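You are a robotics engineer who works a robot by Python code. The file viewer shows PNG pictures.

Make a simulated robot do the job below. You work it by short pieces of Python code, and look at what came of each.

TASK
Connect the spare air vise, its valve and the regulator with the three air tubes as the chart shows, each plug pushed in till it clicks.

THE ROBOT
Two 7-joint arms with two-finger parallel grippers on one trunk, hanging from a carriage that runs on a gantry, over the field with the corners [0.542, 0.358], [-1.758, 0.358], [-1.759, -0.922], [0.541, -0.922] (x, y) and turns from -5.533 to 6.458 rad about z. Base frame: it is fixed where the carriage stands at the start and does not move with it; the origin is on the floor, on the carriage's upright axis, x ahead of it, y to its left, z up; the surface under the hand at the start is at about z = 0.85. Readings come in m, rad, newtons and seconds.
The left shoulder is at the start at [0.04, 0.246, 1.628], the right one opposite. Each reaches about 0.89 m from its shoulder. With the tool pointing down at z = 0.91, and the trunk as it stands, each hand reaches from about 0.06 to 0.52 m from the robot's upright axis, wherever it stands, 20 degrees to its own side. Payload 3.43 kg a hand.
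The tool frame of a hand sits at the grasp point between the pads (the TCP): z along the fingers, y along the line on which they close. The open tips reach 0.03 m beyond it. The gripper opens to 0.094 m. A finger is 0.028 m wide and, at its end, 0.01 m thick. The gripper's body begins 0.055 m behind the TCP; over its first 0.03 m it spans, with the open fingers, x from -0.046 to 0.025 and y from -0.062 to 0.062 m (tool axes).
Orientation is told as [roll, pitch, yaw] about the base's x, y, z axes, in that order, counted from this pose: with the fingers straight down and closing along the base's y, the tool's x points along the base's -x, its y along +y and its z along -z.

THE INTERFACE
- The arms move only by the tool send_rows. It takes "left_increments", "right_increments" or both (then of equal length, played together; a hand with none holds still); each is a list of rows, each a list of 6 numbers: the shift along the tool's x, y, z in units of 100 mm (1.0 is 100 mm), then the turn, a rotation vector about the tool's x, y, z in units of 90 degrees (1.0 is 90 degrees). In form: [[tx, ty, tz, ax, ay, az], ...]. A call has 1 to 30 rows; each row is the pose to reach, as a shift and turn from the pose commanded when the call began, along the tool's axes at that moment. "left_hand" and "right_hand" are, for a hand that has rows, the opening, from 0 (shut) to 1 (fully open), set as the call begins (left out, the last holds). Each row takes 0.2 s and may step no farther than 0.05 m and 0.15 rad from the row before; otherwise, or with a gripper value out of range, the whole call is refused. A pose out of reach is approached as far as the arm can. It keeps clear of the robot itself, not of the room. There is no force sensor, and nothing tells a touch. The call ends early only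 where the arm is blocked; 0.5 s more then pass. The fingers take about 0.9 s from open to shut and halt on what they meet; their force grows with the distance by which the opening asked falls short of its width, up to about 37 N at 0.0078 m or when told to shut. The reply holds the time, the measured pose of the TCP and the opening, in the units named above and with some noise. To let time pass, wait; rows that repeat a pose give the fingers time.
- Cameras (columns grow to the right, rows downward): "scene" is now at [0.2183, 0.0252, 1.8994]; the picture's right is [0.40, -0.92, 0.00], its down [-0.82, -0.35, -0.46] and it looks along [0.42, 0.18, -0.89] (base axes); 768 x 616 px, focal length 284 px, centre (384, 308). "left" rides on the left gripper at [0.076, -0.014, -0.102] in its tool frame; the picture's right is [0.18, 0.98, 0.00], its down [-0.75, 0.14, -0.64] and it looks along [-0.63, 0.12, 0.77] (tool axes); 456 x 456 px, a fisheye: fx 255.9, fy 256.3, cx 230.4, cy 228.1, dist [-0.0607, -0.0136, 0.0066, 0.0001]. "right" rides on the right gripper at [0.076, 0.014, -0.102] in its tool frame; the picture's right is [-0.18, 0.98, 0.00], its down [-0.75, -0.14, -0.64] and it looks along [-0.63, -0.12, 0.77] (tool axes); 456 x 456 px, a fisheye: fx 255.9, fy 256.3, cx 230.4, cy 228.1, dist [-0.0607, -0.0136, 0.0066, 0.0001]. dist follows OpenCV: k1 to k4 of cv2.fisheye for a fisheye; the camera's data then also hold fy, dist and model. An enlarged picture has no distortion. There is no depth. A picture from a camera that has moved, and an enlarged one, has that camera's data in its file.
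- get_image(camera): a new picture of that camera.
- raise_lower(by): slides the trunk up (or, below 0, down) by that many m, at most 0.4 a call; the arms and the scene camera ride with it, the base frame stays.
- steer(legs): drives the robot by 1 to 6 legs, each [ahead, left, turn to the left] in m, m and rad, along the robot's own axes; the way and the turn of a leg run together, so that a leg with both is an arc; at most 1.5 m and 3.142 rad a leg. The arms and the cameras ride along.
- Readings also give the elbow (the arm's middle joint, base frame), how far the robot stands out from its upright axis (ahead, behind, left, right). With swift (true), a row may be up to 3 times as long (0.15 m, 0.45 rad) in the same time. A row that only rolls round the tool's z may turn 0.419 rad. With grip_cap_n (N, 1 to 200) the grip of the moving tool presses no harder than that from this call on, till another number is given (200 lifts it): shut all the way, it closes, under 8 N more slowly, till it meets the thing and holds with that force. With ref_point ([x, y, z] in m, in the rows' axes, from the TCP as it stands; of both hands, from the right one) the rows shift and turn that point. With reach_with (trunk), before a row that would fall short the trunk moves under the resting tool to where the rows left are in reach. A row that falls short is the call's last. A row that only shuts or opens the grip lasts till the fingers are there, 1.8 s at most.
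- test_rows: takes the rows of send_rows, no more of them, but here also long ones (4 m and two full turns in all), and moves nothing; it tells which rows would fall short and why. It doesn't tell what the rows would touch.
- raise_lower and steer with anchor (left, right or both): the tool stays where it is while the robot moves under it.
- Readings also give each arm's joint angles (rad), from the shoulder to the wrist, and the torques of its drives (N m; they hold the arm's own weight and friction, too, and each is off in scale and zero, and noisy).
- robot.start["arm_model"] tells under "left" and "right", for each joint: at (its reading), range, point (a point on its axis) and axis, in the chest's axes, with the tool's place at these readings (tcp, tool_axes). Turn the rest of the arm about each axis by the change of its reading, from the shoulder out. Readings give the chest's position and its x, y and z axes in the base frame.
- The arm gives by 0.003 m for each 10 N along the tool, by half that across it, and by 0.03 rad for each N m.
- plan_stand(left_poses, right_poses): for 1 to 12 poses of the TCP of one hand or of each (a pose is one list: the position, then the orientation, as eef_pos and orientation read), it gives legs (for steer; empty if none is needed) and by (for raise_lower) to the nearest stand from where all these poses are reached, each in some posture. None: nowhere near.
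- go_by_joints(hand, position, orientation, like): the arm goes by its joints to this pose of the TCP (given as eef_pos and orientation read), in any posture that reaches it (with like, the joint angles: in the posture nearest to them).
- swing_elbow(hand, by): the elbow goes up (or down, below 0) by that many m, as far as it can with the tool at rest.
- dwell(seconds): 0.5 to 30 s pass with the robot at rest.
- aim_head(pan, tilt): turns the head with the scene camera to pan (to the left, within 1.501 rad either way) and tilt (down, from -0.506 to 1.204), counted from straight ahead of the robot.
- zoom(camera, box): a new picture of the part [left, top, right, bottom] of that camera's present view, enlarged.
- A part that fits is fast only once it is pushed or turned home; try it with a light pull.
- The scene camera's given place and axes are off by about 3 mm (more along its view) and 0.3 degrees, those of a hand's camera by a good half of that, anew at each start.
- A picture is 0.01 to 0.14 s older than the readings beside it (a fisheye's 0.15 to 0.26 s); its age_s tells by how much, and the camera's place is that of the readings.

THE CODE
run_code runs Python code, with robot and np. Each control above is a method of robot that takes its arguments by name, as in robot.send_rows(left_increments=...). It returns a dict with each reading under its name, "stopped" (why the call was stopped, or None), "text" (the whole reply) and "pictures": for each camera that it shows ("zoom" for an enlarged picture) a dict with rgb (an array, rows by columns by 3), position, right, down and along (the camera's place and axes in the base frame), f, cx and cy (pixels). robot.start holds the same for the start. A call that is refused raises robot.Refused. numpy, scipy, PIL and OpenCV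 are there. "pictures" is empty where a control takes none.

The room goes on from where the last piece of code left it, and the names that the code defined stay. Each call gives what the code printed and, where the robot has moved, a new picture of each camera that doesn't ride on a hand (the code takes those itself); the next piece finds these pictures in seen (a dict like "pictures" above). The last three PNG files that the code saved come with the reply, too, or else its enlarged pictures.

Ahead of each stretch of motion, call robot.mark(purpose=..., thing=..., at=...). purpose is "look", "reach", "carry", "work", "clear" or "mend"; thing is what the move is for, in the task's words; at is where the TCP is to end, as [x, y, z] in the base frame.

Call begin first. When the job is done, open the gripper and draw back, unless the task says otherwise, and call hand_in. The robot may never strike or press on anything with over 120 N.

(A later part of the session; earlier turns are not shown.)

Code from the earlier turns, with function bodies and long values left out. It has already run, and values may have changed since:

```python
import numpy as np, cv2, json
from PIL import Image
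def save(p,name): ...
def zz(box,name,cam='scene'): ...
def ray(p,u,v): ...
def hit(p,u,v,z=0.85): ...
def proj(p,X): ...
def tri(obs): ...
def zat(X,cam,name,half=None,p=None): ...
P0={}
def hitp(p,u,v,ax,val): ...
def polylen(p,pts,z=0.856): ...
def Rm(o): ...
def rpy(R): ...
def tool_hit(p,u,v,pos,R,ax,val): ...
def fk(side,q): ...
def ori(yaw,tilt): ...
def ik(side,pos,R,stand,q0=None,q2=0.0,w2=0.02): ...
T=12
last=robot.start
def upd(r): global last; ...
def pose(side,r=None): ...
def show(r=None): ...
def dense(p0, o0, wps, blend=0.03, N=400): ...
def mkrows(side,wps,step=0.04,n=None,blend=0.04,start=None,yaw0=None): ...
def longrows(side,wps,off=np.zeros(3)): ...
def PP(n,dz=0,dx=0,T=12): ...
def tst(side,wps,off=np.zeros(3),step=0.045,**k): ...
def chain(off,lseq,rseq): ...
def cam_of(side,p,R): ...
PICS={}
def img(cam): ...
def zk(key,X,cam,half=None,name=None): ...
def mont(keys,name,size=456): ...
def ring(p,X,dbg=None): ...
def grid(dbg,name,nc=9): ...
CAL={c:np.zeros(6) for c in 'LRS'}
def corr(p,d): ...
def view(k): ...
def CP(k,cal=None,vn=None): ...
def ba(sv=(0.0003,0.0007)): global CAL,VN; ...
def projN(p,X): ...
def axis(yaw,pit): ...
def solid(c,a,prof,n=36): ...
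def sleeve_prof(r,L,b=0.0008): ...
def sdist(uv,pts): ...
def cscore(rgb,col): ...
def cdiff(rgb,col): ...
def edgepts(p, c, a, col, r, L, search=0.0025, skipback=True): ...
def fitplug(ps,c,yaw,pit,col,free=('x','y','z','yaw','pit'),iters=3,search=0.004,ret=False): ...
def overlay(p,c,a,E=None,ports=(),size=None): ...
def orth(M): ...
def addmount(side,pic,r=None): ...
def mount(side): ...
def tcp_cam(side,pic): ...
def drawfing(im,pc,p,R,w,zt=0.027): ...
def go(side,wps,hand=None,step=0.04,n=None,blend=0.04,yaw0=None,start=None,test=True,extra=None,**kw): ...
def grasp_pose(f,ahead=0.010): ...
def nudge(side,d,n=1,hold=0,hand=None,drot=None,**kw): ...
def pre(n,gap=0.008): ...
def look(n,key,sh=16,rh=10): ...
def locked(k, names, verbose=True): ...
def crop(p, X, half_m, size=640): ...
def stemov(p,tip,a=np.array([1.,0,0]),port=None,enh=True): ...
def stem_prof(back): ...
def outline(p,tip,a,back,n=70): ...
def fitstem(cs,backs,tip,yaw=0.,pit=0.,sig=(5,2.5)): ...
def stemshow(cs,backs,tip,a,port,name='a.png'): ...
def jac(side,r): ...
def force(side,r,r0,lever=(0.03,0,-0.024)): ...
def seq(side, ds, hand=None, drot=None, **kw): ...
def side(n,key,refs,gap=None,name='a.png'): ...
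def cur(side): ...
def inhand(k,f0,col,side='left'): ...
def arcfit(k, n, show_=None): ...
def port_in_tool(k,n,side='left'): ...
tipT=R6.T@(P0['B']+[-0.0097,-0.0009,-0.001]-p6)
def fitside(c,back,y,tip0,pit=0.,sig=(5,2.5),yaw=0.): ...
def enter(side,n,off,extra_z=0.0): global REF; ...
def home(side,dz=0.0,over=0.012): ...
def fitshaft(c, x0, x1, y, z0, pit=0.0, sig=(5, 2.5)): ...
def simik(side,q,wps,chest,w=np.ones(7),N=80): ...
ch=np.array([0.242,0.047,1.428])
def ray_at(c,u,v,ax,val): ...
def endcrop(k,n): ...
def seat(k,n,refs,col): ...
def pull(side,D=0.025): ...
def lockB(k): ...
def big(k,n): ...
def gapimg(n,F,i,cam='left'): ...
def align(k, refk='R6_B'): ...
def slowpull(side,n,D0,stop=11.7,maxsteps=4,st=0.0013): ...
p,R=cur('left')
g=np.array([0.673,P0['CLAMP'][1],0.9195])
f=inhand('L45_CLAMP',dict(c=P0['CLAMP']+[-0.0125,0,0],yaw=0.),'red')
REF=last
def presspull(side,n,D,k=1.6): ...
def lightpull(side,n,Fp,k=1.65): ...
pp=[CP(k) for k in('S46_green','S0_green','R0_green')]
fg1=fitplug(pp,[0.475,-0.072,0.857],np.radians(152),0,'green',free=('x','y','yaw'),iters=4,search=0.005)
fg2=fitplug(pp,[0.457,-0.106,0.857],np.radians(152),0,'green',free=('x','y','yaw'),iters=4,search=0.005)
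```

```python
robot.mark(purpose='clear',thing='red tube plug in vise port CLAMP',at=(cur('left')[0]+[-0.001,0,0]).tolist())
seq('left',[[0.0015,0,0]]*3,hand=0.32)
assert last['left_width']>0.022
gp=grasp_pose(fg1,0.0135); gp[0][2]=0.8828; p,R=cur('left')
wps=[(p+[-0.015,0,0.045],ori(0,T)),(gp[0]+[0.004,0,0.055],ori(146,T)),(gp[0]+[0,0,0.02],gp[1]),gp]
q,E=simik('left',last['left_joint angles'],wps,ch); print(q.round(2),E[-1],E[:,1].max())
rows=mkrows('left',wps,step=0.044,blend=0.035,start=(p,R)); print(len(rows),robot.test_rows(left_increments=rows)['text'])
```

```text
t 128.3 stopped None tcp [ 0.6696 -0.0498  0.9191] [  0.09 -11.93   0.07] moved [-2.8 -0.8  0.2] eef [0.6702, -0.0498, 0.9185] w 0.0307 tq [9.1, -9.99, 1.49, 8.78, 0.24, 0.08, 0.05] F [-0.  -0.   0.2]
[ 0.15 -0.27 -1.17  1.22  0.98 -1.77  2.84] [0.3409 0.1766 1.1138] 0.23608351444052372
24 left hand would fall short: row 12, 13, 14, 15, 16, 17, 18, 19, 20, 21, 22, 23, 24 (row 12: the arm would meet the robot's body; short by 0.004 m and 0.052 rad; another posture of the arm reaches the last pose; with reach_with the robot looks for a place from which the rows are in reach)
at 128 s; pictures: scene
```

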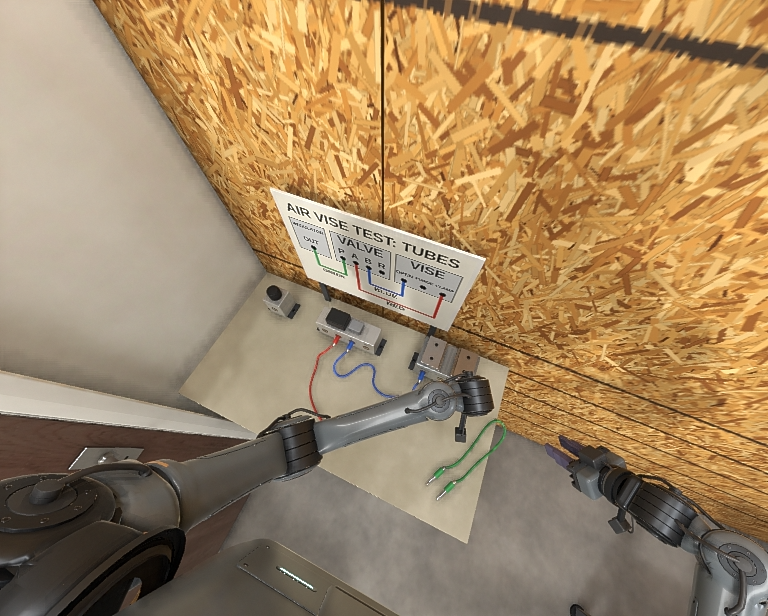

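```python
for off in [(0,-0.08,0),(-0.02,-0.08,0),(0,-0.12,0),(-0.03,-0.12,0)]:
    off=np.array(off)
    w=[(p+[-0.015,0,0.045],ori(0,T)),(gp[0]+[0,0,0.06]-off,gp[1]),(gp[0]-off,gp[1])]
    rows=mkrows('left',w,step=0.044,blend=0.035,start=(p,R)); t=robot.test_rows(left_increments=rows)['text']
    q,E=simik('left',last['left_joint angles'],w,ch); print(off,len(rows),t[:150],q.round(2))
    s=[(p+[-0.015,0,0.045]+off,ori(0,T)),(gp[0]+[0,0,0.06],gp[1]),gp,(gp[0]+[0,0,0.06],gp[1]),([0.53,0.15,0.97],ori(60,T)),([0.57,0.37,0.93],ori(0,T)),([0.69,0.372,0.92],ori(0,T)),([0.65,0.37,0.96],ori(0,T)),([0.53,0.0,0.94],ori(-110,T)),([0.53,0.0,0.883],ori(-110,T)),([0.53,0.0,0.96],ori(-110,T)),([0.47,0.3,0.98],ori(-50,T)),([0.56,0.553,0.93],ori(0,T)),([0.69,0.553,0.92],ori(0,T))]
    print('   ',robot.test_rows(left_increments=longrows('left',s,off))['text'][:230])
```

```text
[ 0.   -0.08  0.  ] 24 every row is in reach [ 0.12 -0.02 -1.17  1.5   0.96 -1.85  2.84]
    left hand would fall short: row 2, 4, 5, 6 (row 2: joint 6, 7 at its end (1 is at the shoulder); short by 0.007 m and 0.105 rad; another posture of the arm reaches the last pose; with reach_with the robot looks for a place from wh
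[-0.02 -0.08  0.  ] 24 every row is in reach [ 0.14 -0.05 -1.13  1.45  0.95 -1.85  2.8 ]
    left hand would fall short: row 2, 4, 6 (row 2: joint 6, 7 at its end (1 is at the shoulder); short by 0.003 m and 0.052 rad; another posture of the arm reaches the last pose; with reach_with the robot looks for a place from which
[ 0.   -0.12  0.  ] 24 every row is in reach [ 0.09  0.08 -1.14  1.61  0.94 -1.87  2.83]
    left hand would fall short: row 2, 4, 6 (row 2: joint 6, 7 at its end (1 is at the shoulder); short by 0.007 m and 0.105 rad; another posture of the arm reaches the last pose; with reach_with the robot looks for a place from which
[-0.03 -0.12  0.  ] 24 every row is in reach [ 0.12  0.04 -1.08  1.54  0.93 -1.86  2.77]
    left hand would fall short: row 6 (row 6: the arm would meet the robot's body; short by 0.032 m and 0.157 rad; another posture of the arm reaches the last pose; with reach_with the robot looks for a place from which the rows are i
at 128 s; pictures: scene
```

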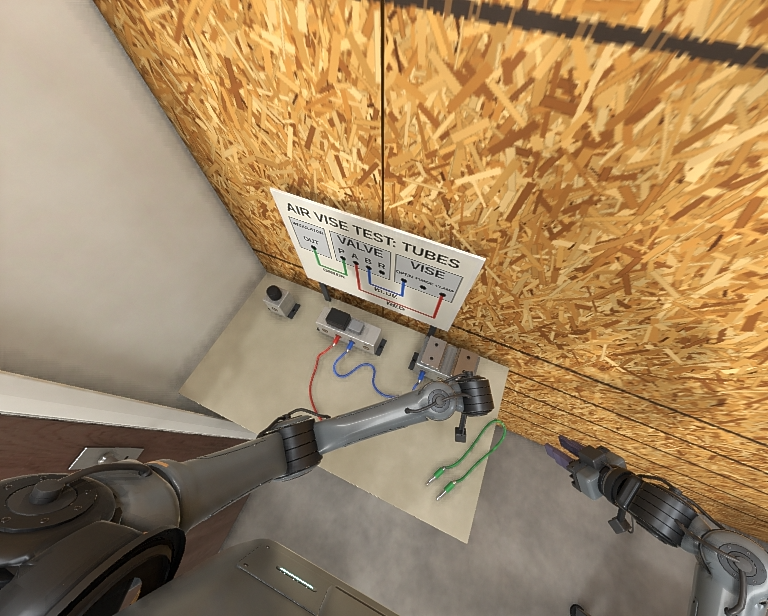

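```python
off=np.array([-0.03,-0.11,0]); p,R=cur('left')
robot.mark(purpose='reach',thing='green tube plug',at=gp[0].tolist())
r=go('left',[(p+[-0.015,0,0.045],ori(0,T)),(gp[0]+[0,0,0.048]-off,gp[1])],step=0.044,blend=0.035)
if r is not None and not r['stopped']:
    upd(robot.steer(legs=[[off[0],off[1],0]])); show()
    zk('L47_green',fg1['c']+0.008*fg1['a'],'left',half=50); zk('S47_red',[0.44,0.2,0.857],'scene',half=40)
    f=inhand('L47_green',fg1,'green')
    mont([overlay(CP('L47_green'),fg1['c'],fg1['a']),'S47_red'],'a.png',size=600)
```

```text
t 133.4 rows 23 stopped None tcp [0.5194 0.0291 0.9322] [ -0.05 -12.06 150.84] err mm [ 0.02 -0.11  1.42] w 0.0307 elb [0.3607, 0.2894, 1.0987] q [0.199, 0.077, -1.148, 1.672, 0.873, -2.011, 2.902]
t 134.9 stopped None stand [0.211, -0.0639, 0.007] [0.2119, -0.0647, 1.4289]
left [0.4885, -0.0815, 0.9313] [ -0.06 -11.97 151.09] w 0.0307 q [0.199, 0.077, -1.148, 1.672, 0.873, -2.011, 2.902] elb [0.3319, 0.1803, 1.0973]
right [0.6022, -0.4152, 0.97] [ -0.29 -32.03  48.41] w 0.0303 q [-0.192, 0.555, 0.311, 1.817, -1.403, -0.515, 0.527] elb [0.224, -0.4972, 1.1476]
c [ 0.4717 -0.0723  0.8537] yaw 151.02 pit 0.00 r 6.95 L 25.90 med 0.16 [76]
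sleeve from TCP (ahead,left,up) mm [ 18.61  -0.3  -77.29] dyaw -0.14
at 135 s; pictures: scene, a.png
```

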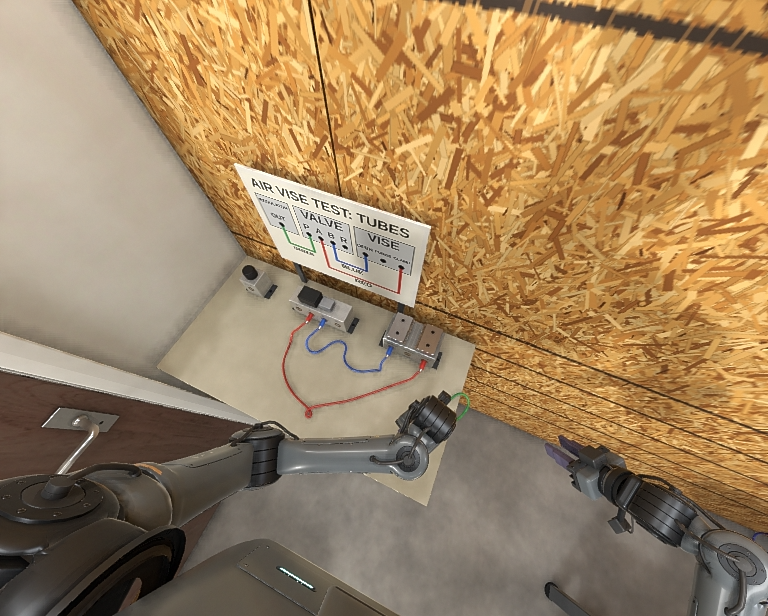

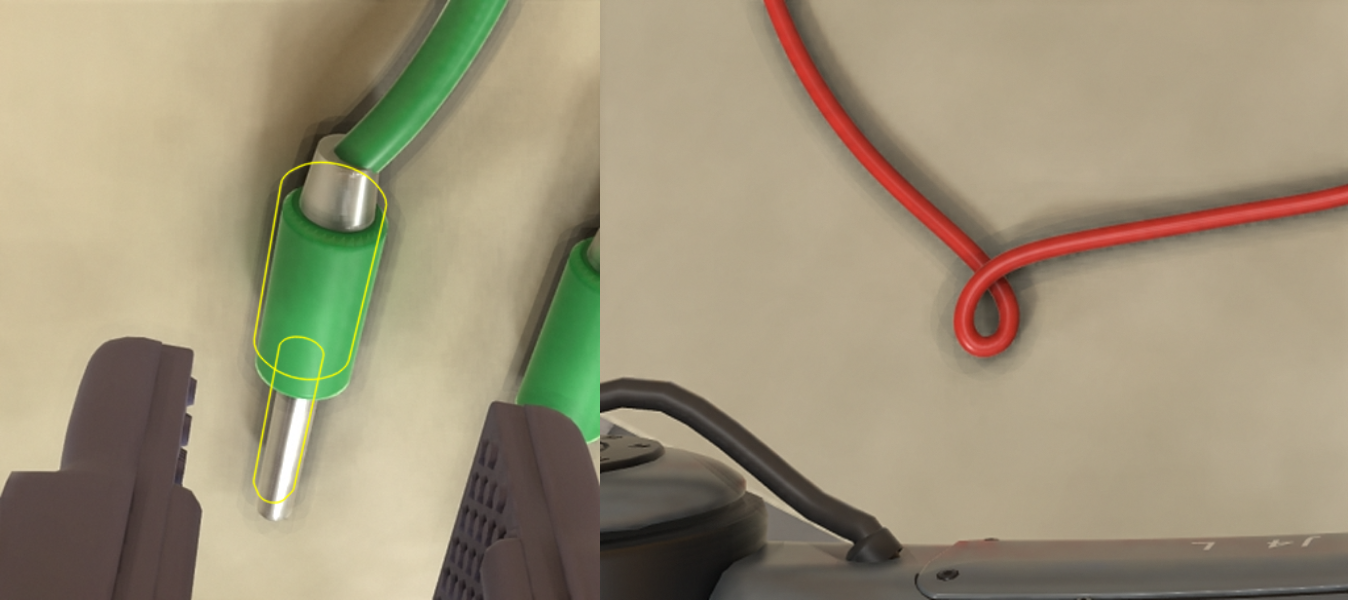

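```python
p,R=cur('left'); g=np.r_[p[:2]-0.0004*fg1['a'][:2],0.8828]
go('left',[(g,ori(151.1,T))],step=0.02,start=(p,R))
zk('L48_green',fg1['c']+0.008*fg1['a'],'left',half=50)
f=inhand('L48_green',dict(c=fg1['c']+0.002*fg1['a'],yaw=fg1['yaw']),'green')
mont([overlay(CP('L48_green'),f['c'],f['a'],f['E'][0])],'a.png',size=600)
```

```text
t 136.8 rows 5 stopped None tcp [ 0.4884 -0.0823  0.8834] [ -0.07 -12.09 151.08] err mm [-0.16 -0.6   0.57] w 0.0307 elb [0.3061, 0.1608, 1.093] q [0.119, 0.014, -1.066, 1.527, 0.883, -1.855, 2.805]
c [ 0.4722 -0.0708  0.8546] yaw 151.38 pit 0.00 r 6.95 L 25.90 med 0.45 [81]
sleeve from TCP (ahead,left,up) mm [ 19.74  -2.25 -28.72] dyaw 0.3
at 137 s; pictures: scene, a.png
```

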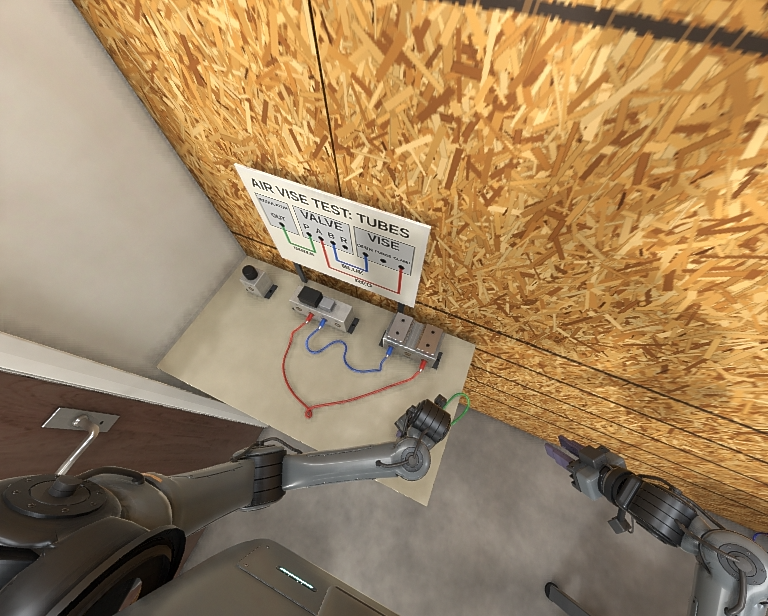

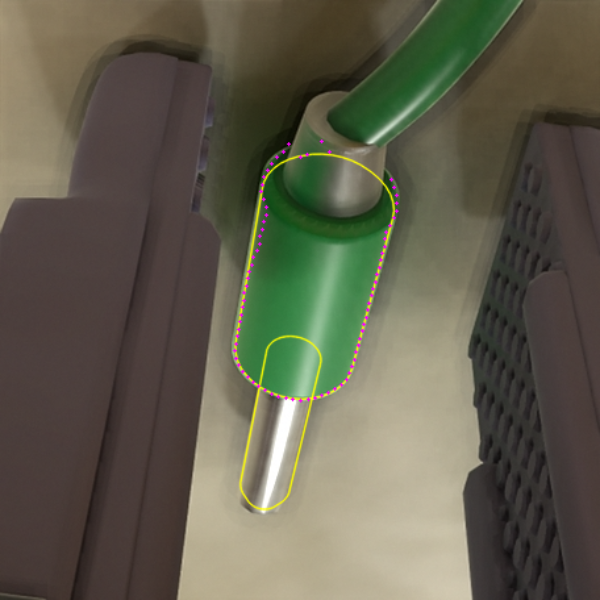

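```python
a_=fg1['a']; l_=np.array([-a_[1],a_[0],0])
nudge('left',0.0012*a_-0.0017*l_+[0,0,-0.0006],n=1,hold=3,hand=0.0)
assert 0.011<last['left_width']<0.0145
ch=np.array(last['chest position']); TIP=0.0545; DZ=0.0255
tgt=pre('P',0.009); p,R=cur('left')
cands=[[(p+[0.005,0.012,0.05],ori(143,T)),(np.array([0.55,0.2,0.955]),ori(50,T)),(np.array([0.578,0.368,0.93]),ori(2,T)),(tgt-[0.03,0,0],ori(0,T)),(tgt,ori(0,T))],
[(p+[0.005,0.012,0.05],ori(143,T)),(np.array([0.57,0.25,0.955]),ori(70,T)),(np.array([0.585,0.368,0.93]),ori(4,T)),(tgt-[0.03,0,0],ori(0,T)),(tgt,ori(0,T))]]
for w in cands:
    rows=mkrows('left',w,step=0.043,blend=0.04,start=(p,R)); q,E=simik('left',last['left_joint angles'],w,ch)
    print(len(rows),robot.test_rows(left_increments=rows)['text'][:200],q.round(2),E[-1])
```

```text
t 137.7 stopped None tcp [ 0.4884 -0.08    0.8832] [ -0.09 -12.09 151.08] moved [-0.14  1.93 -0.37] eef [0.4894, -0.0793, 0.8831] w 0.0128 tq [5.8, -8.22, 0.89, 8.32, 0.1, -0.22, 0.08]
24 every row is in reach [ 0.06 -0.11  0.62  1.71 -0.07 -1.53 -0.57] [0.2961 0.1632 1.092 ]
24 every row is in reach [ 0.06 -0.11  0.63  1.71 -0.1  -1.53 -0.54] [0.2961 0.1635 1.092 ]
at 138 s; pictures: scene
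```

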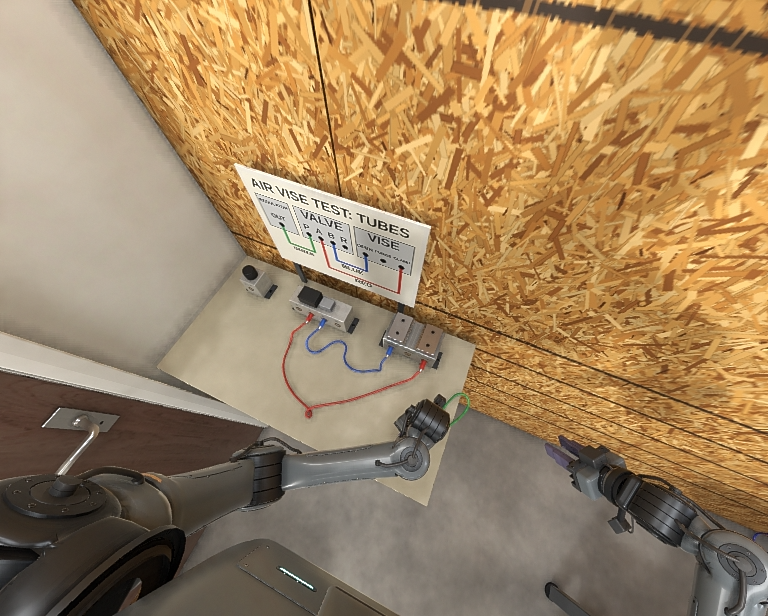

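```python
robot.mark(purpose='carry',thing='green tube plug to valve port P',at=tgt.tolist())
go('left',cands[0],step=0.040,blend=0.04,start=(p,R))
ks=look('P','49',sh=24,rh=14); mont(ks,'a.png',size=600)
zk('S49_all',[0.55,0.15,0.857],'scene',half=110,name='b.png');
```

```text
t 143.2 rows 25 stopped None tcp [0.6341 0.3717 0.919 ] [ -0.04 -11.8    0.35] err mm [ 2.04  0.03 -2.5 ] w 0.0128 elb [0.2975, 0.1679, 1.0916] q [0.063, -0.099, 0.623, 1.698, -0.086, -1.525, -0.539]
at 143 s; pictures: scene, a.png, b.png
```

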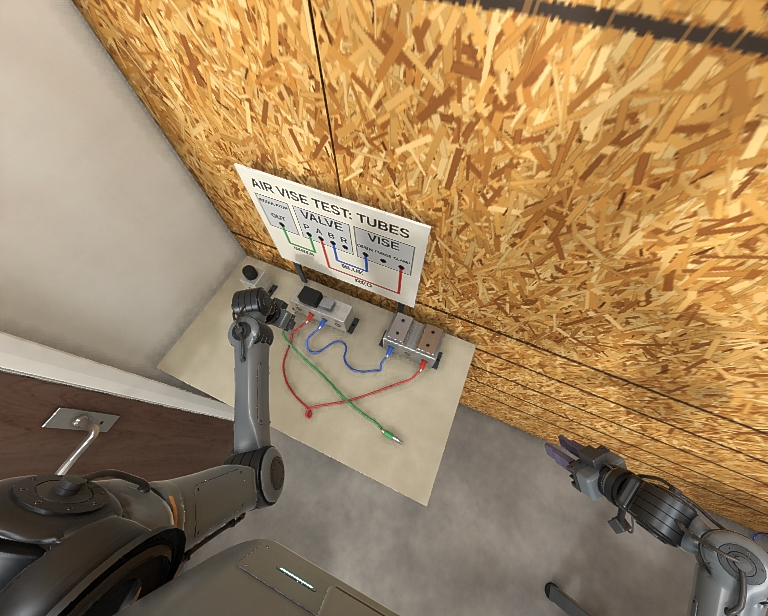

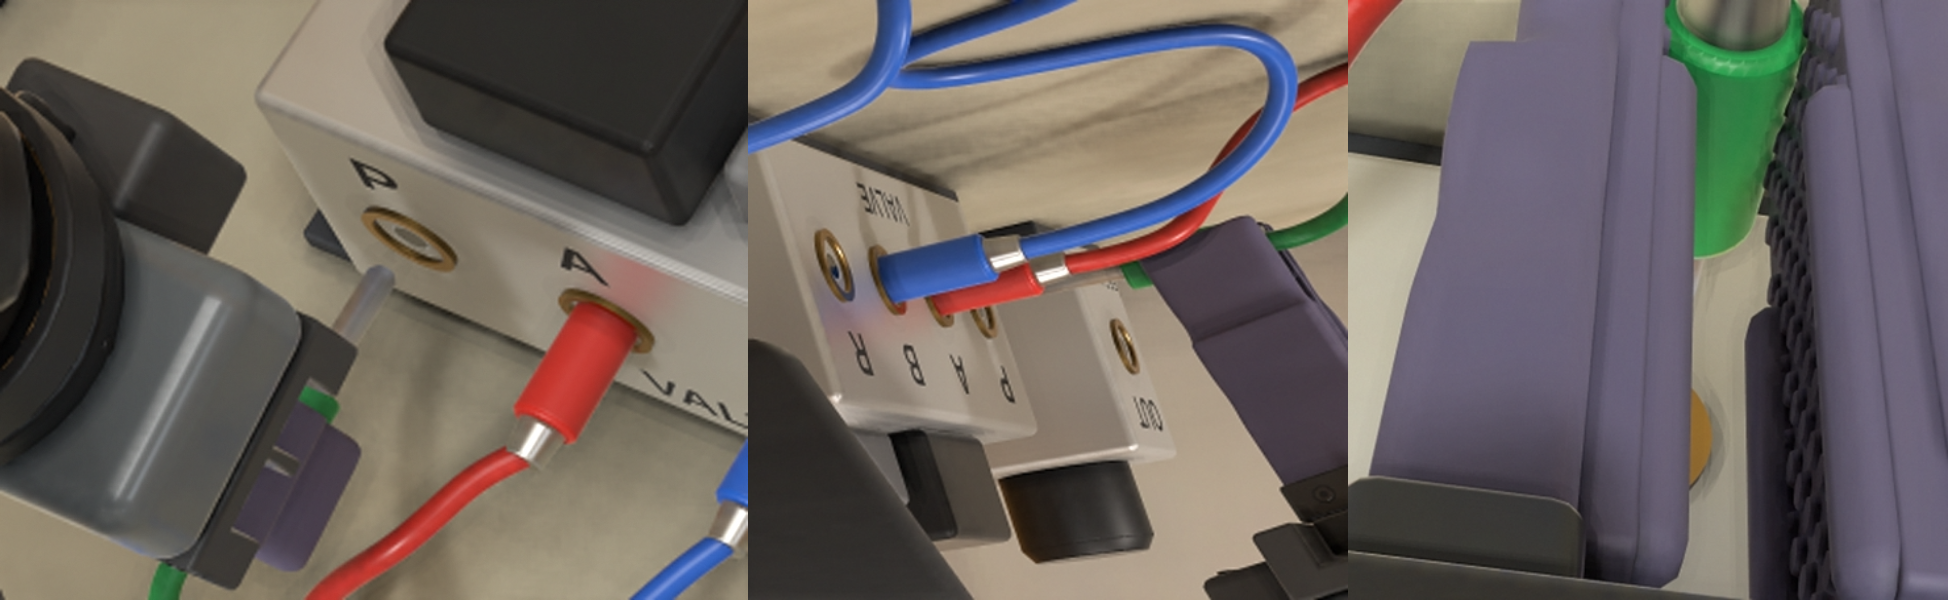

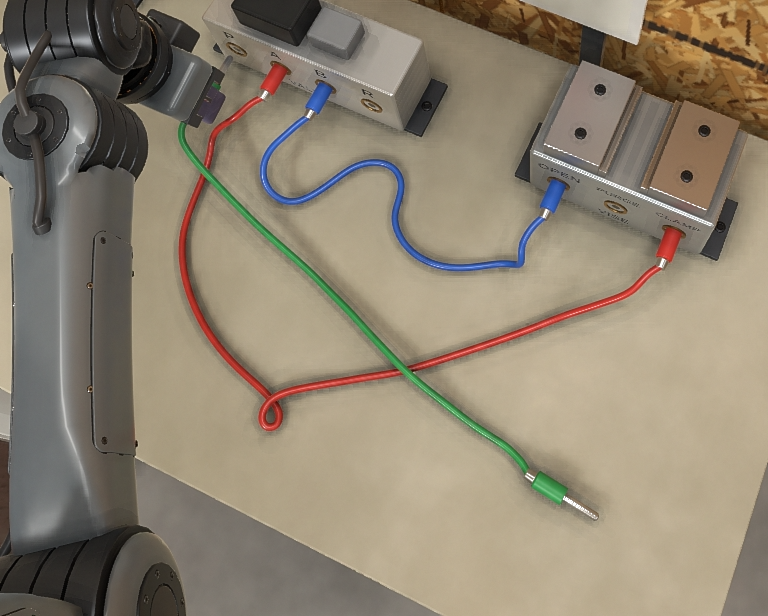

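```python
v,p,R=port_in_tool('L49_P','P'); est=p+R@tipT; print('own cam est',(est-P0['P'])*1e3)
cS=crop(locked('S49_P',['P']),P0['P']+[-0.018,0,0],0.028); cR=crop(locked('R49_P',['OUT']),P0['P']+[-0.022,0,0],0.028)
tip0=P0['P']+[-0.007,0,-0.001]
Image.fromarray(np.vstack([np.hstack([stemov(c,None),stemov(c,tip0,port=P0['P'])]) for c in(cS,cR)])).save('a.png')
```

```text
L49_P arc shift [-1.34  4.34] med 0.19 60
own cam est [-10.2508   0.9872  -3.3919]
S49_P aim [ 0.27 -0.12 -0.  ] res [-0. -0. -0.]
R49_P aim [-0.26  0.92  0.  ] res [0. 0. 0.]
at 143 s; pictures: a.png
```

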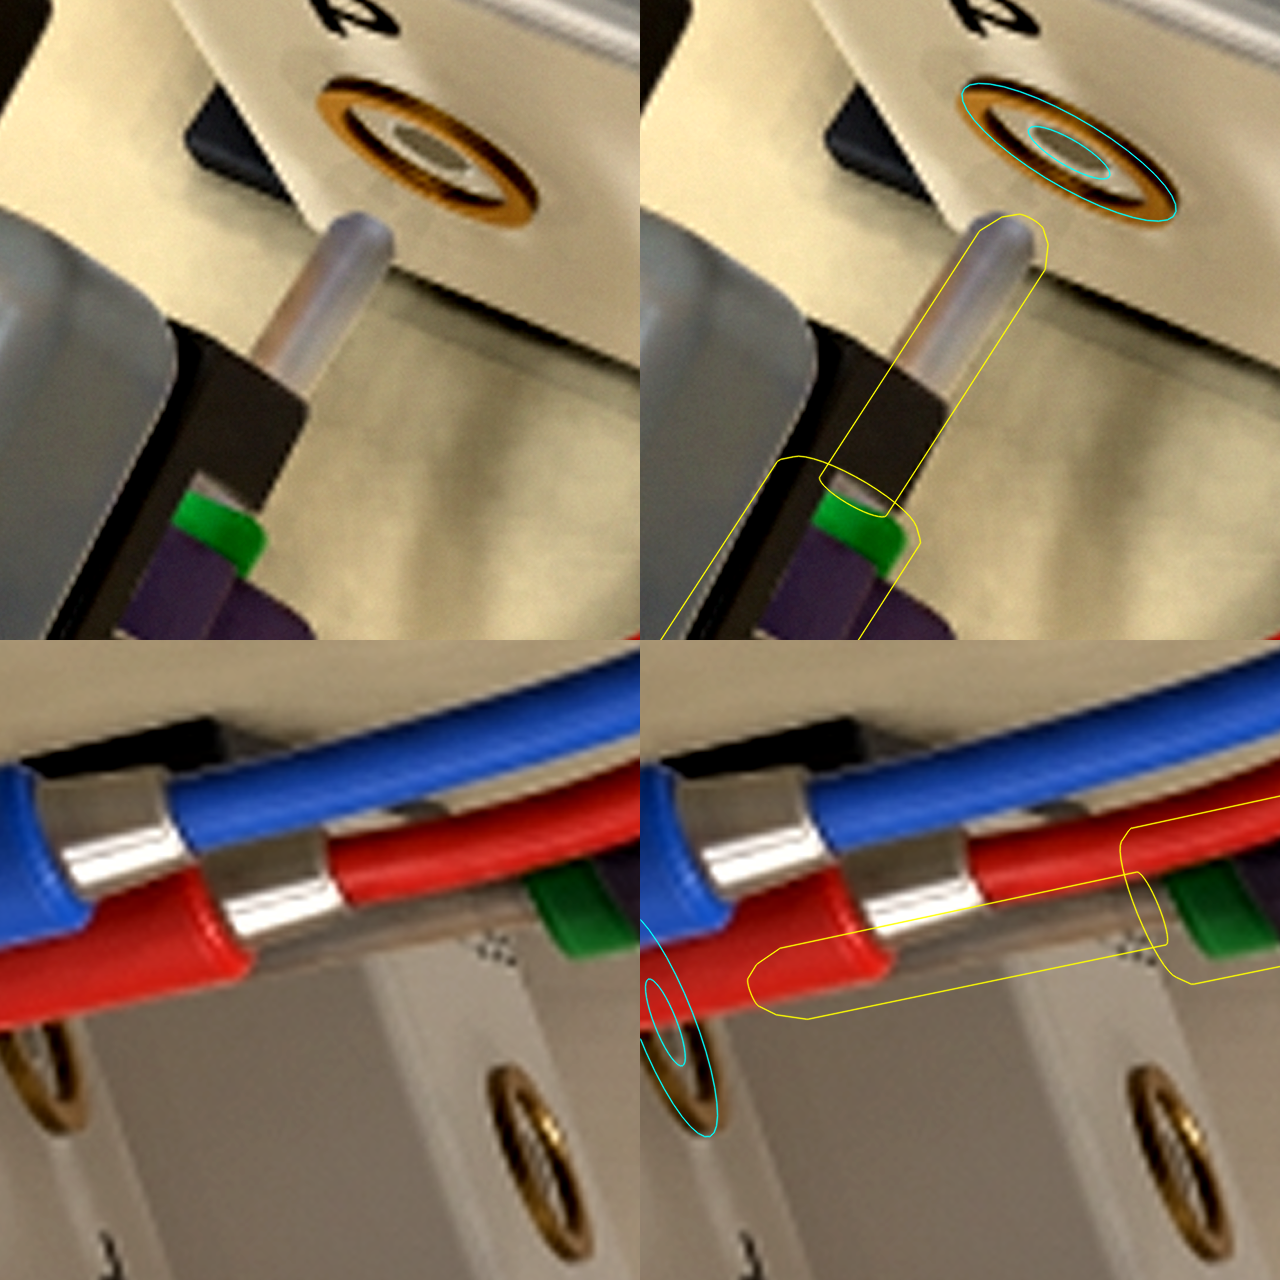

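```python
upd(robot.dwell(seconds=0.5))
ks=look('P','50',sh=24,rh=14)
v,p,R=port_in_tool('L50_P','P'); est=p+R@tipT; print('own cam est',(est-P0['P'])*1e3,cur('left')[0])
cS=crop(locked('S50_P',['P']),P0['P']+[-0.018,0,0],0.028); cR=crop(locked('R50_P',['OUT']),P0['P']+[-0.022,0,0],0.028)
tip0=P0['P']+[-0.0065,0.001,-0.002]
Image.fromarray(np.vstack([np.hstack([stemov(c,None),stemov(c,tip0,port=P0['P'])]) for c in(cS,cR)])).save('a.png')
```

```text
L50_P arc shift [-0.55  2.46] med 0.22 74
own cam est [-12.2832  -0.3204  -1.2054] [0.6319 0.3709 0.9189]
S50_P aim [ 0.27 -0.1  -0.  ] res [ 0. -0. -0.]
R50_P aim [-0.04  1.21  0.  ] res [0. 0. 0.]
at 144 s; pictures: scene, a.png
```

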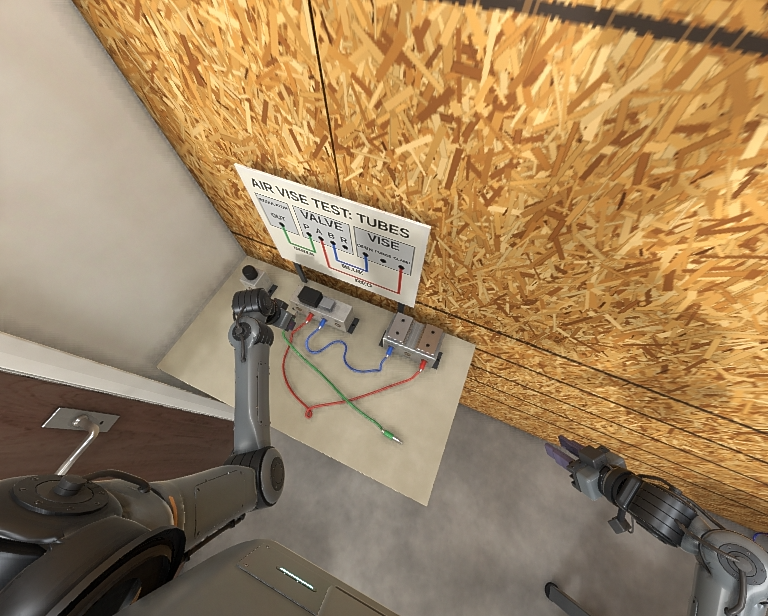

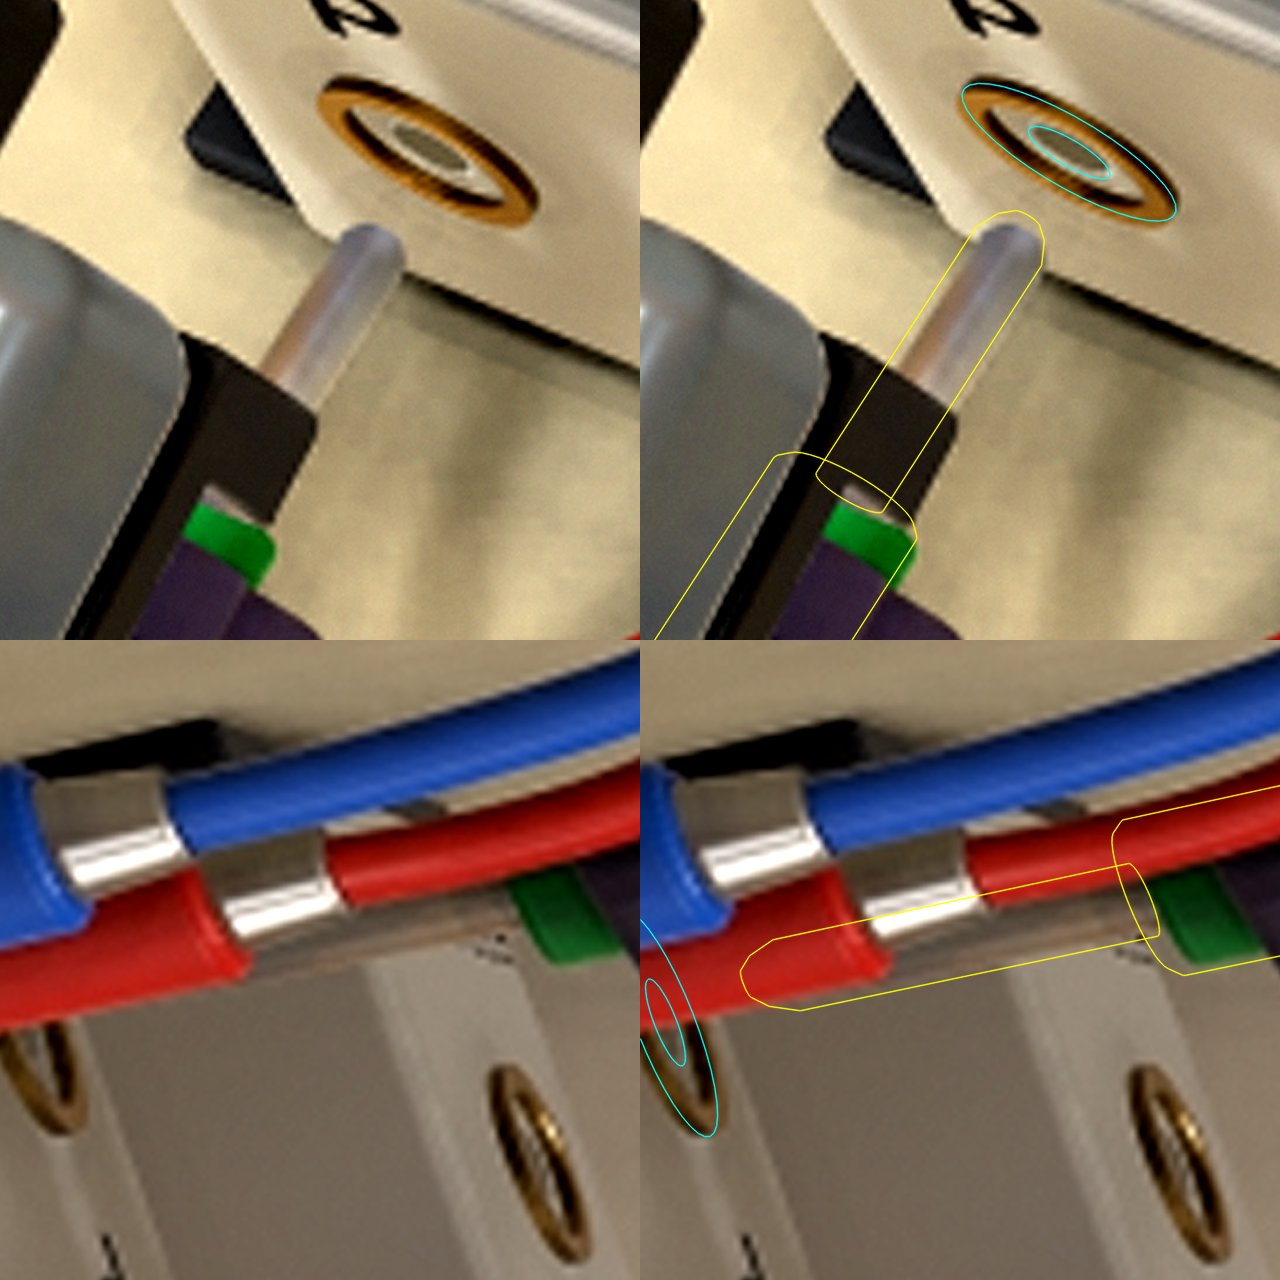

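```python
F=enter('left','P',np.array([-0.008,0.0004,-0.0026]))
if F[0]<4:
    F=home('left',0.0,over=0.0125)
    print('press',F)
    if 17<F[0]<30: lightpull('left','P',F[0],1.7)
else:
    ks=look('P','51',sh=24,rh=14); mont(ks,'a.png',size=600)
```

```text
t 145.0 stopped None tcp [0.647  0.3712 0.921 ] [ -0.11 -11.48  -0.11] moved [15.1  0.3  2.1] eef [0.647, 0.3715, 0.9218] w 0.0128 tq [8.83, 5.3, -1.04, 9.92, -0.02, 0.47, 0.1] F [1.  1.1 2.2]
t 146.6 stopped None tcp [0.6716 0.3709 0.9208] [ -0.21 -10.2   -0.02] moved [24.6 -0.4 -0.6] eef [0.6715, 0.3729, 0.9208] w 0.0128 tq [16.04, 4.16, -4.06, 11.09, -0.62, 4.23, 0.11] F [21.8  3.  -4.2]
press [21.8189  2.9505 -4.16  ]
t 147.7 stopped None tcp [0.6709 0.3713 0.922 ] [  0.08 -11.7    0.11] moved [-0.7 -0.6  1.1] eef [0.6704, 0.372, 0.9211] w 0.0128 tq [8.97, 4.28, -0.78, 10.9, -0.16, -0.51, -0.01] F [-4.4 -1.9  7.7]
at 148 s; pictures: scene, a.png
```

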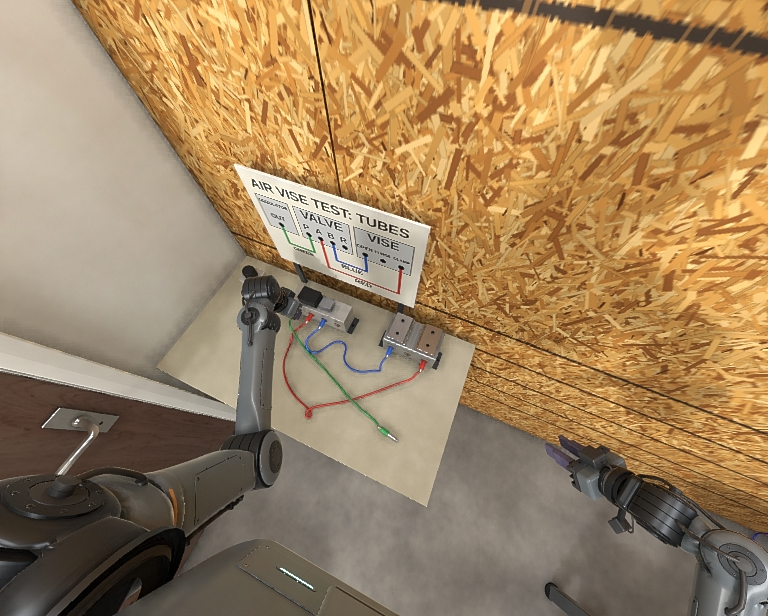

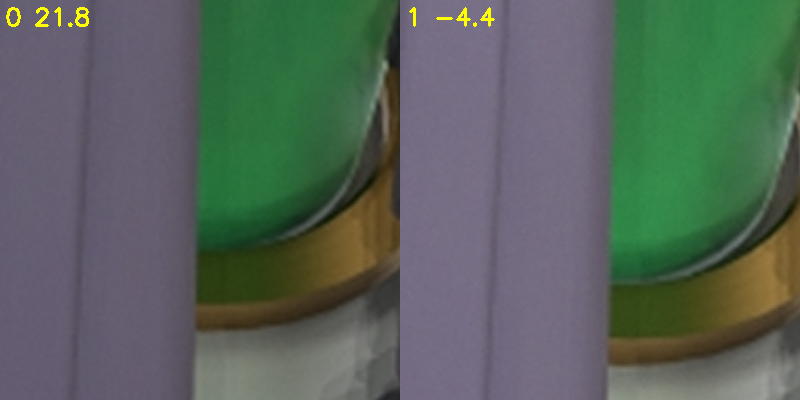

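```python
robot.mark(purpose='clear',thing='green tube plug in valve port P',at=(cur('left')[0]+[-0.001,0,0]).tolist())
seq('left',[[0.0015,0,0]]*3,hand=0.32)
assert last['left_width']>0.022
c0=hit(corr(img('scene'),CAL['S']),384,432,0.857); print(c0)
zk('S52_green',c0,'scene',half=32); zk('R52_green',c0,'right',half=25)
sp=locked('S50_P',['P'],False)
fg2=fitplug([CP('S52_green')],c0,np.radians(-105),0,'green',free=('x','y','yaw'),iters=5,search=0.007)
f3=fitplug([CP('S52_green'),CP('R52_green')],fg2['c'],fg2['yaw'],0,'green',iters=3,search=0.003)
mont([overlay(CP(k),fg2['c'],fg2['a']) for k in('S52_green','R52_green')],'a.png',size=600)
gp=grasp_pose(fg2,0.0125); gp[0][2]=0.8828; p,R=cur('left'); yw=np.degrees(fg2['yaw']); print(gp,yw)
wps=[(p+[-0.015,0,0.05],ori(0,T)),(gp[0]+[0.005,0.015,0.06],ori(yw+4,T)),(gp[0]+[0,0,0.02],gp[1]),gp]
q,E=simik('left',last['left_joint angles'],wps,ch); print(q.round(2),E[-1])
rows=mkrows('left',wps,step=0.042,blend=0.04,start=(p,R)); print(len(rows),robot.test_rows(left_increments=rows)['text'])
```

```text
t 148.5 stopped None tcp [0.6699 0.3714 0.9226] [  0.12 -11.67   0.03] moved [-0.7 -0.2  1.1] eef [0.6697, 0.3709, 0.9228] w 0.0303 tq [8.03, 4.27, -0.64, 9.49, -0.1, 0.21, 0.04] F [0.1 0.3 1.5]
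[ 0.4783 -0.0187  0.857 ]
c [ 0.4808 -0.0194  0.857 ] yaw -100.30 pit 0.00 r 6.95 L 25.90 med 0.69 [90]
c [ 0.4808 -0.0194  0.858 ] yaw -100.70 pit -0.53 r 6.95 L 25.90 med 0.47 [90, 63]
(array([ 0.4831, -0.0071,  0.8828]), [0.0, np.float64(-0.20943951023931956), np.float64(-1.7506113155649292)]) -100.30263994971516
[-0.37 -0.12 -0.18  1.87 -0.71 -1.53 -0.91] [0.1595 0.1336 1.1049]
18 every row is in reach
at 149 s; pictures: scene, a.png
```

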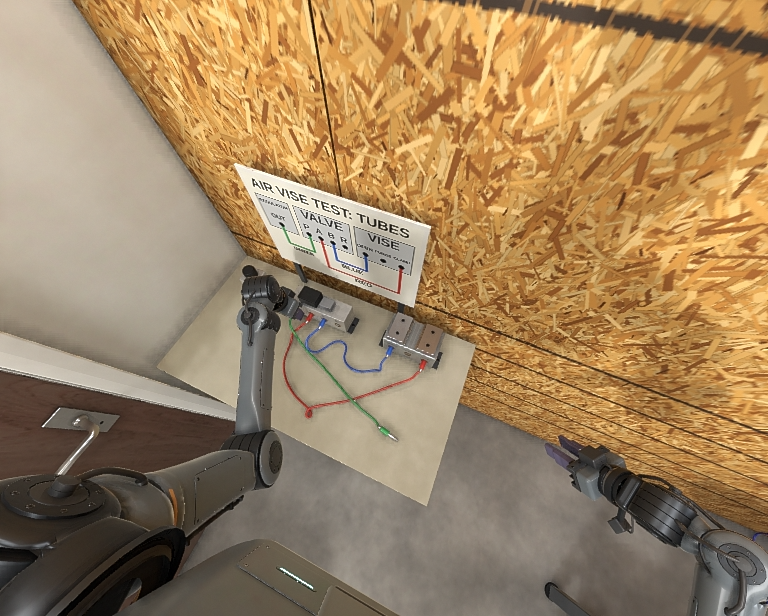

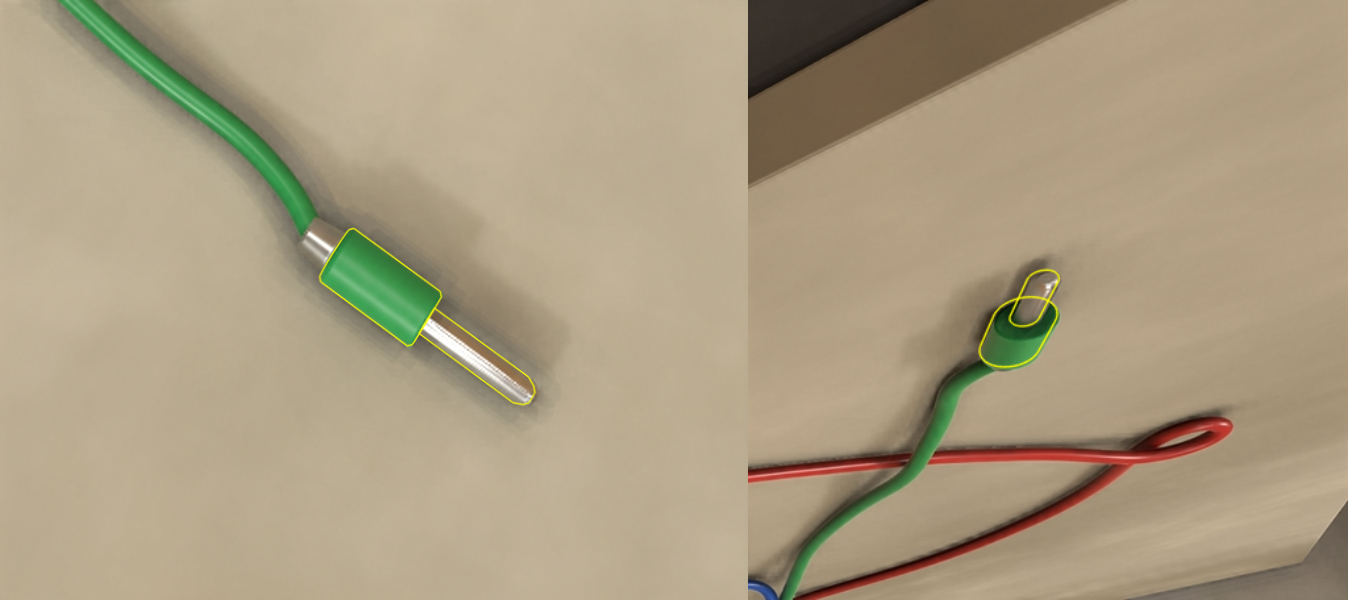

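```python
robot.mark(purpose='reach',thing='green tube, second plug',at=gp[0].tolist())
go('left',wps,step=0.038,blend=0.04,start=(p,R))
zk('L53_green',fg2['c']+0.008*fg2['a'],'left',half=50); zk('S53_P',P0['P'],'scene',half=24)
f=inhand('L53_green',dict(c=fg2['c']+0.002*fg2['a'],yaw=fg2['yaw']),'green')
mont([overlay(CP('L53_green'),f['c'],f['a'],f['E'][0]),'S53_P'],'a.png',size=600)
```

```text
t 153.6 rows 20 stopped None tcp [ 0.4813 -0.0081  0.8817] [   0.25  -12.12 -100.64] err mm [-1.79 -1.02 -1.09] w 0.0311 elb [0.1439, 0.1382, 1.106] q [-0.407, -0.087, -0.342, 1.908, 0.0, -1.52, -1.475]
c [ 0.4803 -0.0261  0.8538] yaw -100.66 pit 0.00 r 6.95 L 25.90 med 0.26 [75]
sleeve from TCP (ahead,left,up) mm [ 17.82   2.36 -27.9 ] dyaw -0.01
at 154 s; pictures: scene, a.png
```

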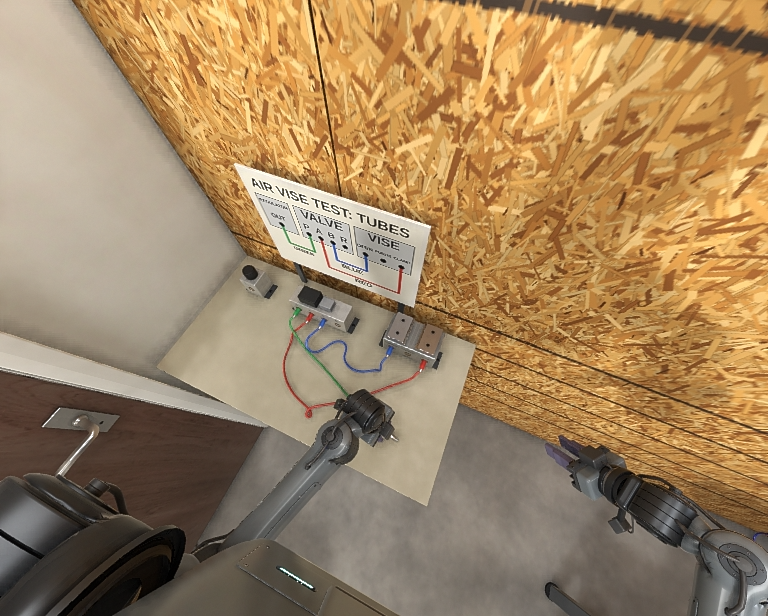

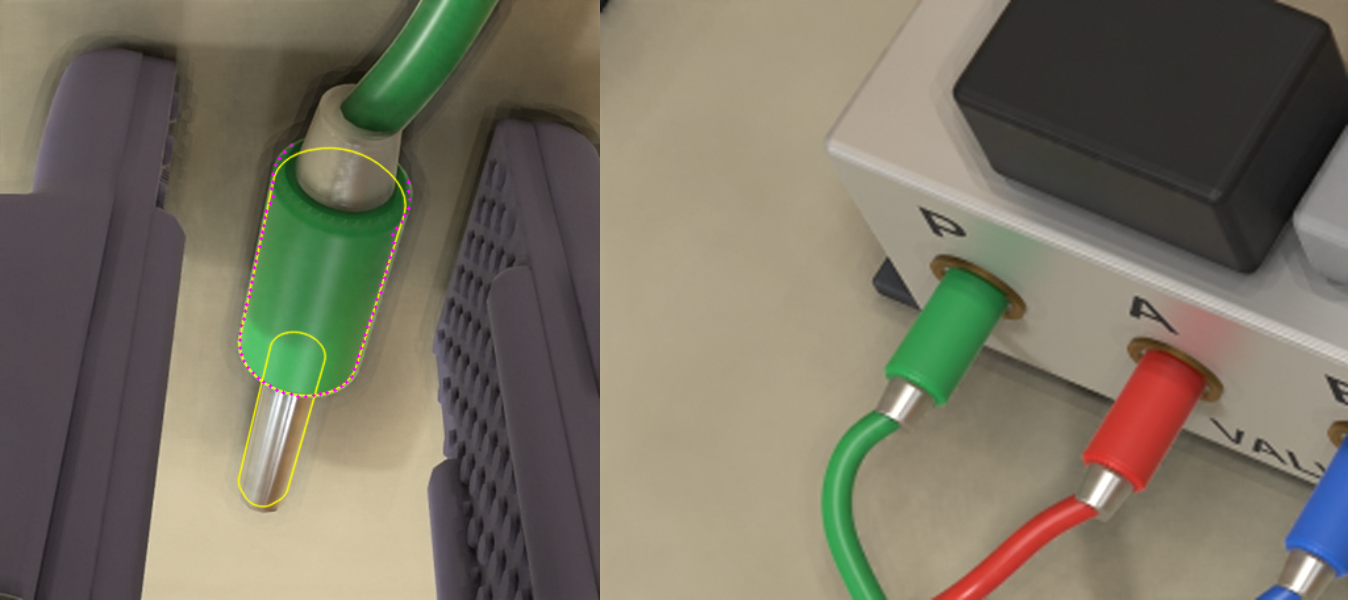

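```python
a_=fg2['a']; l_=np.array([-a_[1],a_[0],0])
nudge('left',-0.0005*a_+0.002*l_+[0,0,0.0003],n=1,hold=3,hand=0.0)
assert 0.011<last['left_width']<0.0145
TIP=0.0555; DZ=0.0258
tgt=pre('OUT',0.009); p,R=cur('left'); yw=np.degrees(rpy(R)[2])
cands=[]
for zt,tl in((1.04,25),(1.0,20),(0.98,12)):
    cands.append([(p+[0.004,0.045,0.055],ori(yw,T)),(np.array([0.53,0.27,zt]),ori(-60,tl)),(np.array([0.55,0.50,zt]),ori(-12,tl)),(np.array([0.575,0.553,0.93]),ori(0,T)),(tgt-[0.03,0,0],ori(0,T)),(tgt,ori(0,T))])
for w in cands:
    rows=mkrows('left',w,step=0.038,blend=0.05,start=(p,R)); q,E=simik('left',last['left_joint angles'],w,ch)
    print(len(rows),robot.test_rows(left_increments=rows)['text'][:200],q.round(2),E[-1],E[:,1].max())
```

```text
t 154.5 stopped None tcp [ 0.4831 -0.0071  0.8825] [   0.24  -12.08 -100.64] moved [2.19 0.64 0.39] eef [0.4824, -0.0073, 0.8825] w 0.0122 tq [2.4, -4.45, -1.82, 8.51, -0.16, 0.04, 0.08]
23 left hand would fall short: row 9, 10, 11, 12, 13, 14, 15, 16, 17, 18 (row 9: the arm would meet the robot's body; short by 0.035 m and 0.105 rad; another posture of the arm reaches the last pose; wit [ 0.42  0.16  0.9   1.23  0.65 -1.46 -1.55] [0.4045 0.2584 1.1348] 0.25836490597061357
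22 every row is in reach [ 0.41  0.16  0.9   1.23  0.61 -1.46 -1.51] [0.4022 0.2582 1.1335] 0.25815147812804484
21 every row is in reach [ 0.4   0.15  0.9   1.25  0.53 -1.47 -1.43] [0.3971 0.2578 1.1308] 0.2577816432052581
at 155 s; pictures: scene
```

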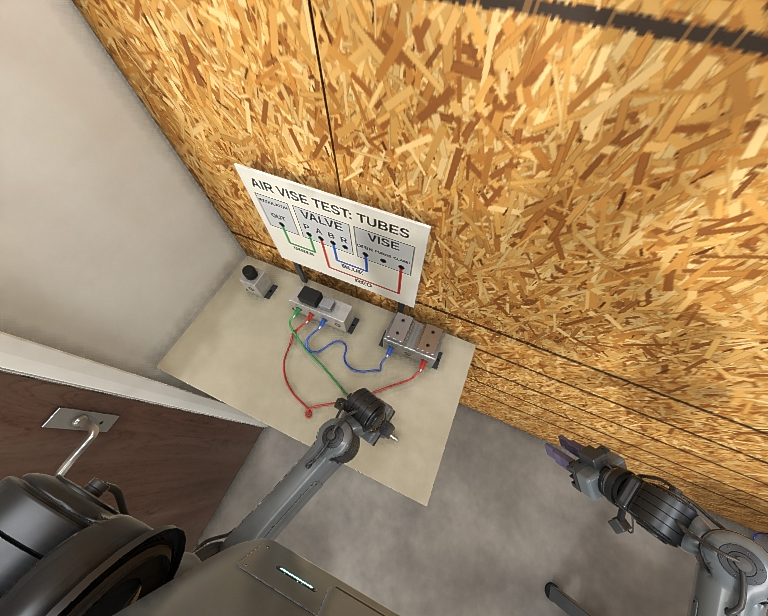

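```python
robot.mark(purpose='carry',thing='green tube plug to regulator port OUT',at=tgt.tolist())
go('left',cands[1],step=0.036,blend=0.05,start=(p,R))
upd(robot.dwell(seconds=0.5))
ks=look('OUT','54',sh=24,rh=12); mont(ks,'a.png',size=600)
zk('S54_all',[0.58,0.4,0.857],'scene',half=75,name='b.png'); PICS['L54']=img('left'); save(PICS['L54'],'c.png')
```

```text
t 159.9 rows 23 stopped None tcp [0.6314 0.5547 0.9231] [  0.07 -12.07   0.17] err mm [0.36 1.53 1.29] w 0.0122 elb [0.4236, 0.264, 1.1436] q [0.49, 0.168, 0.916, 1.166, 0.869, -1.41, -1.782]
at 160 s; pictures: scene, a.png, b.png, c.png
```

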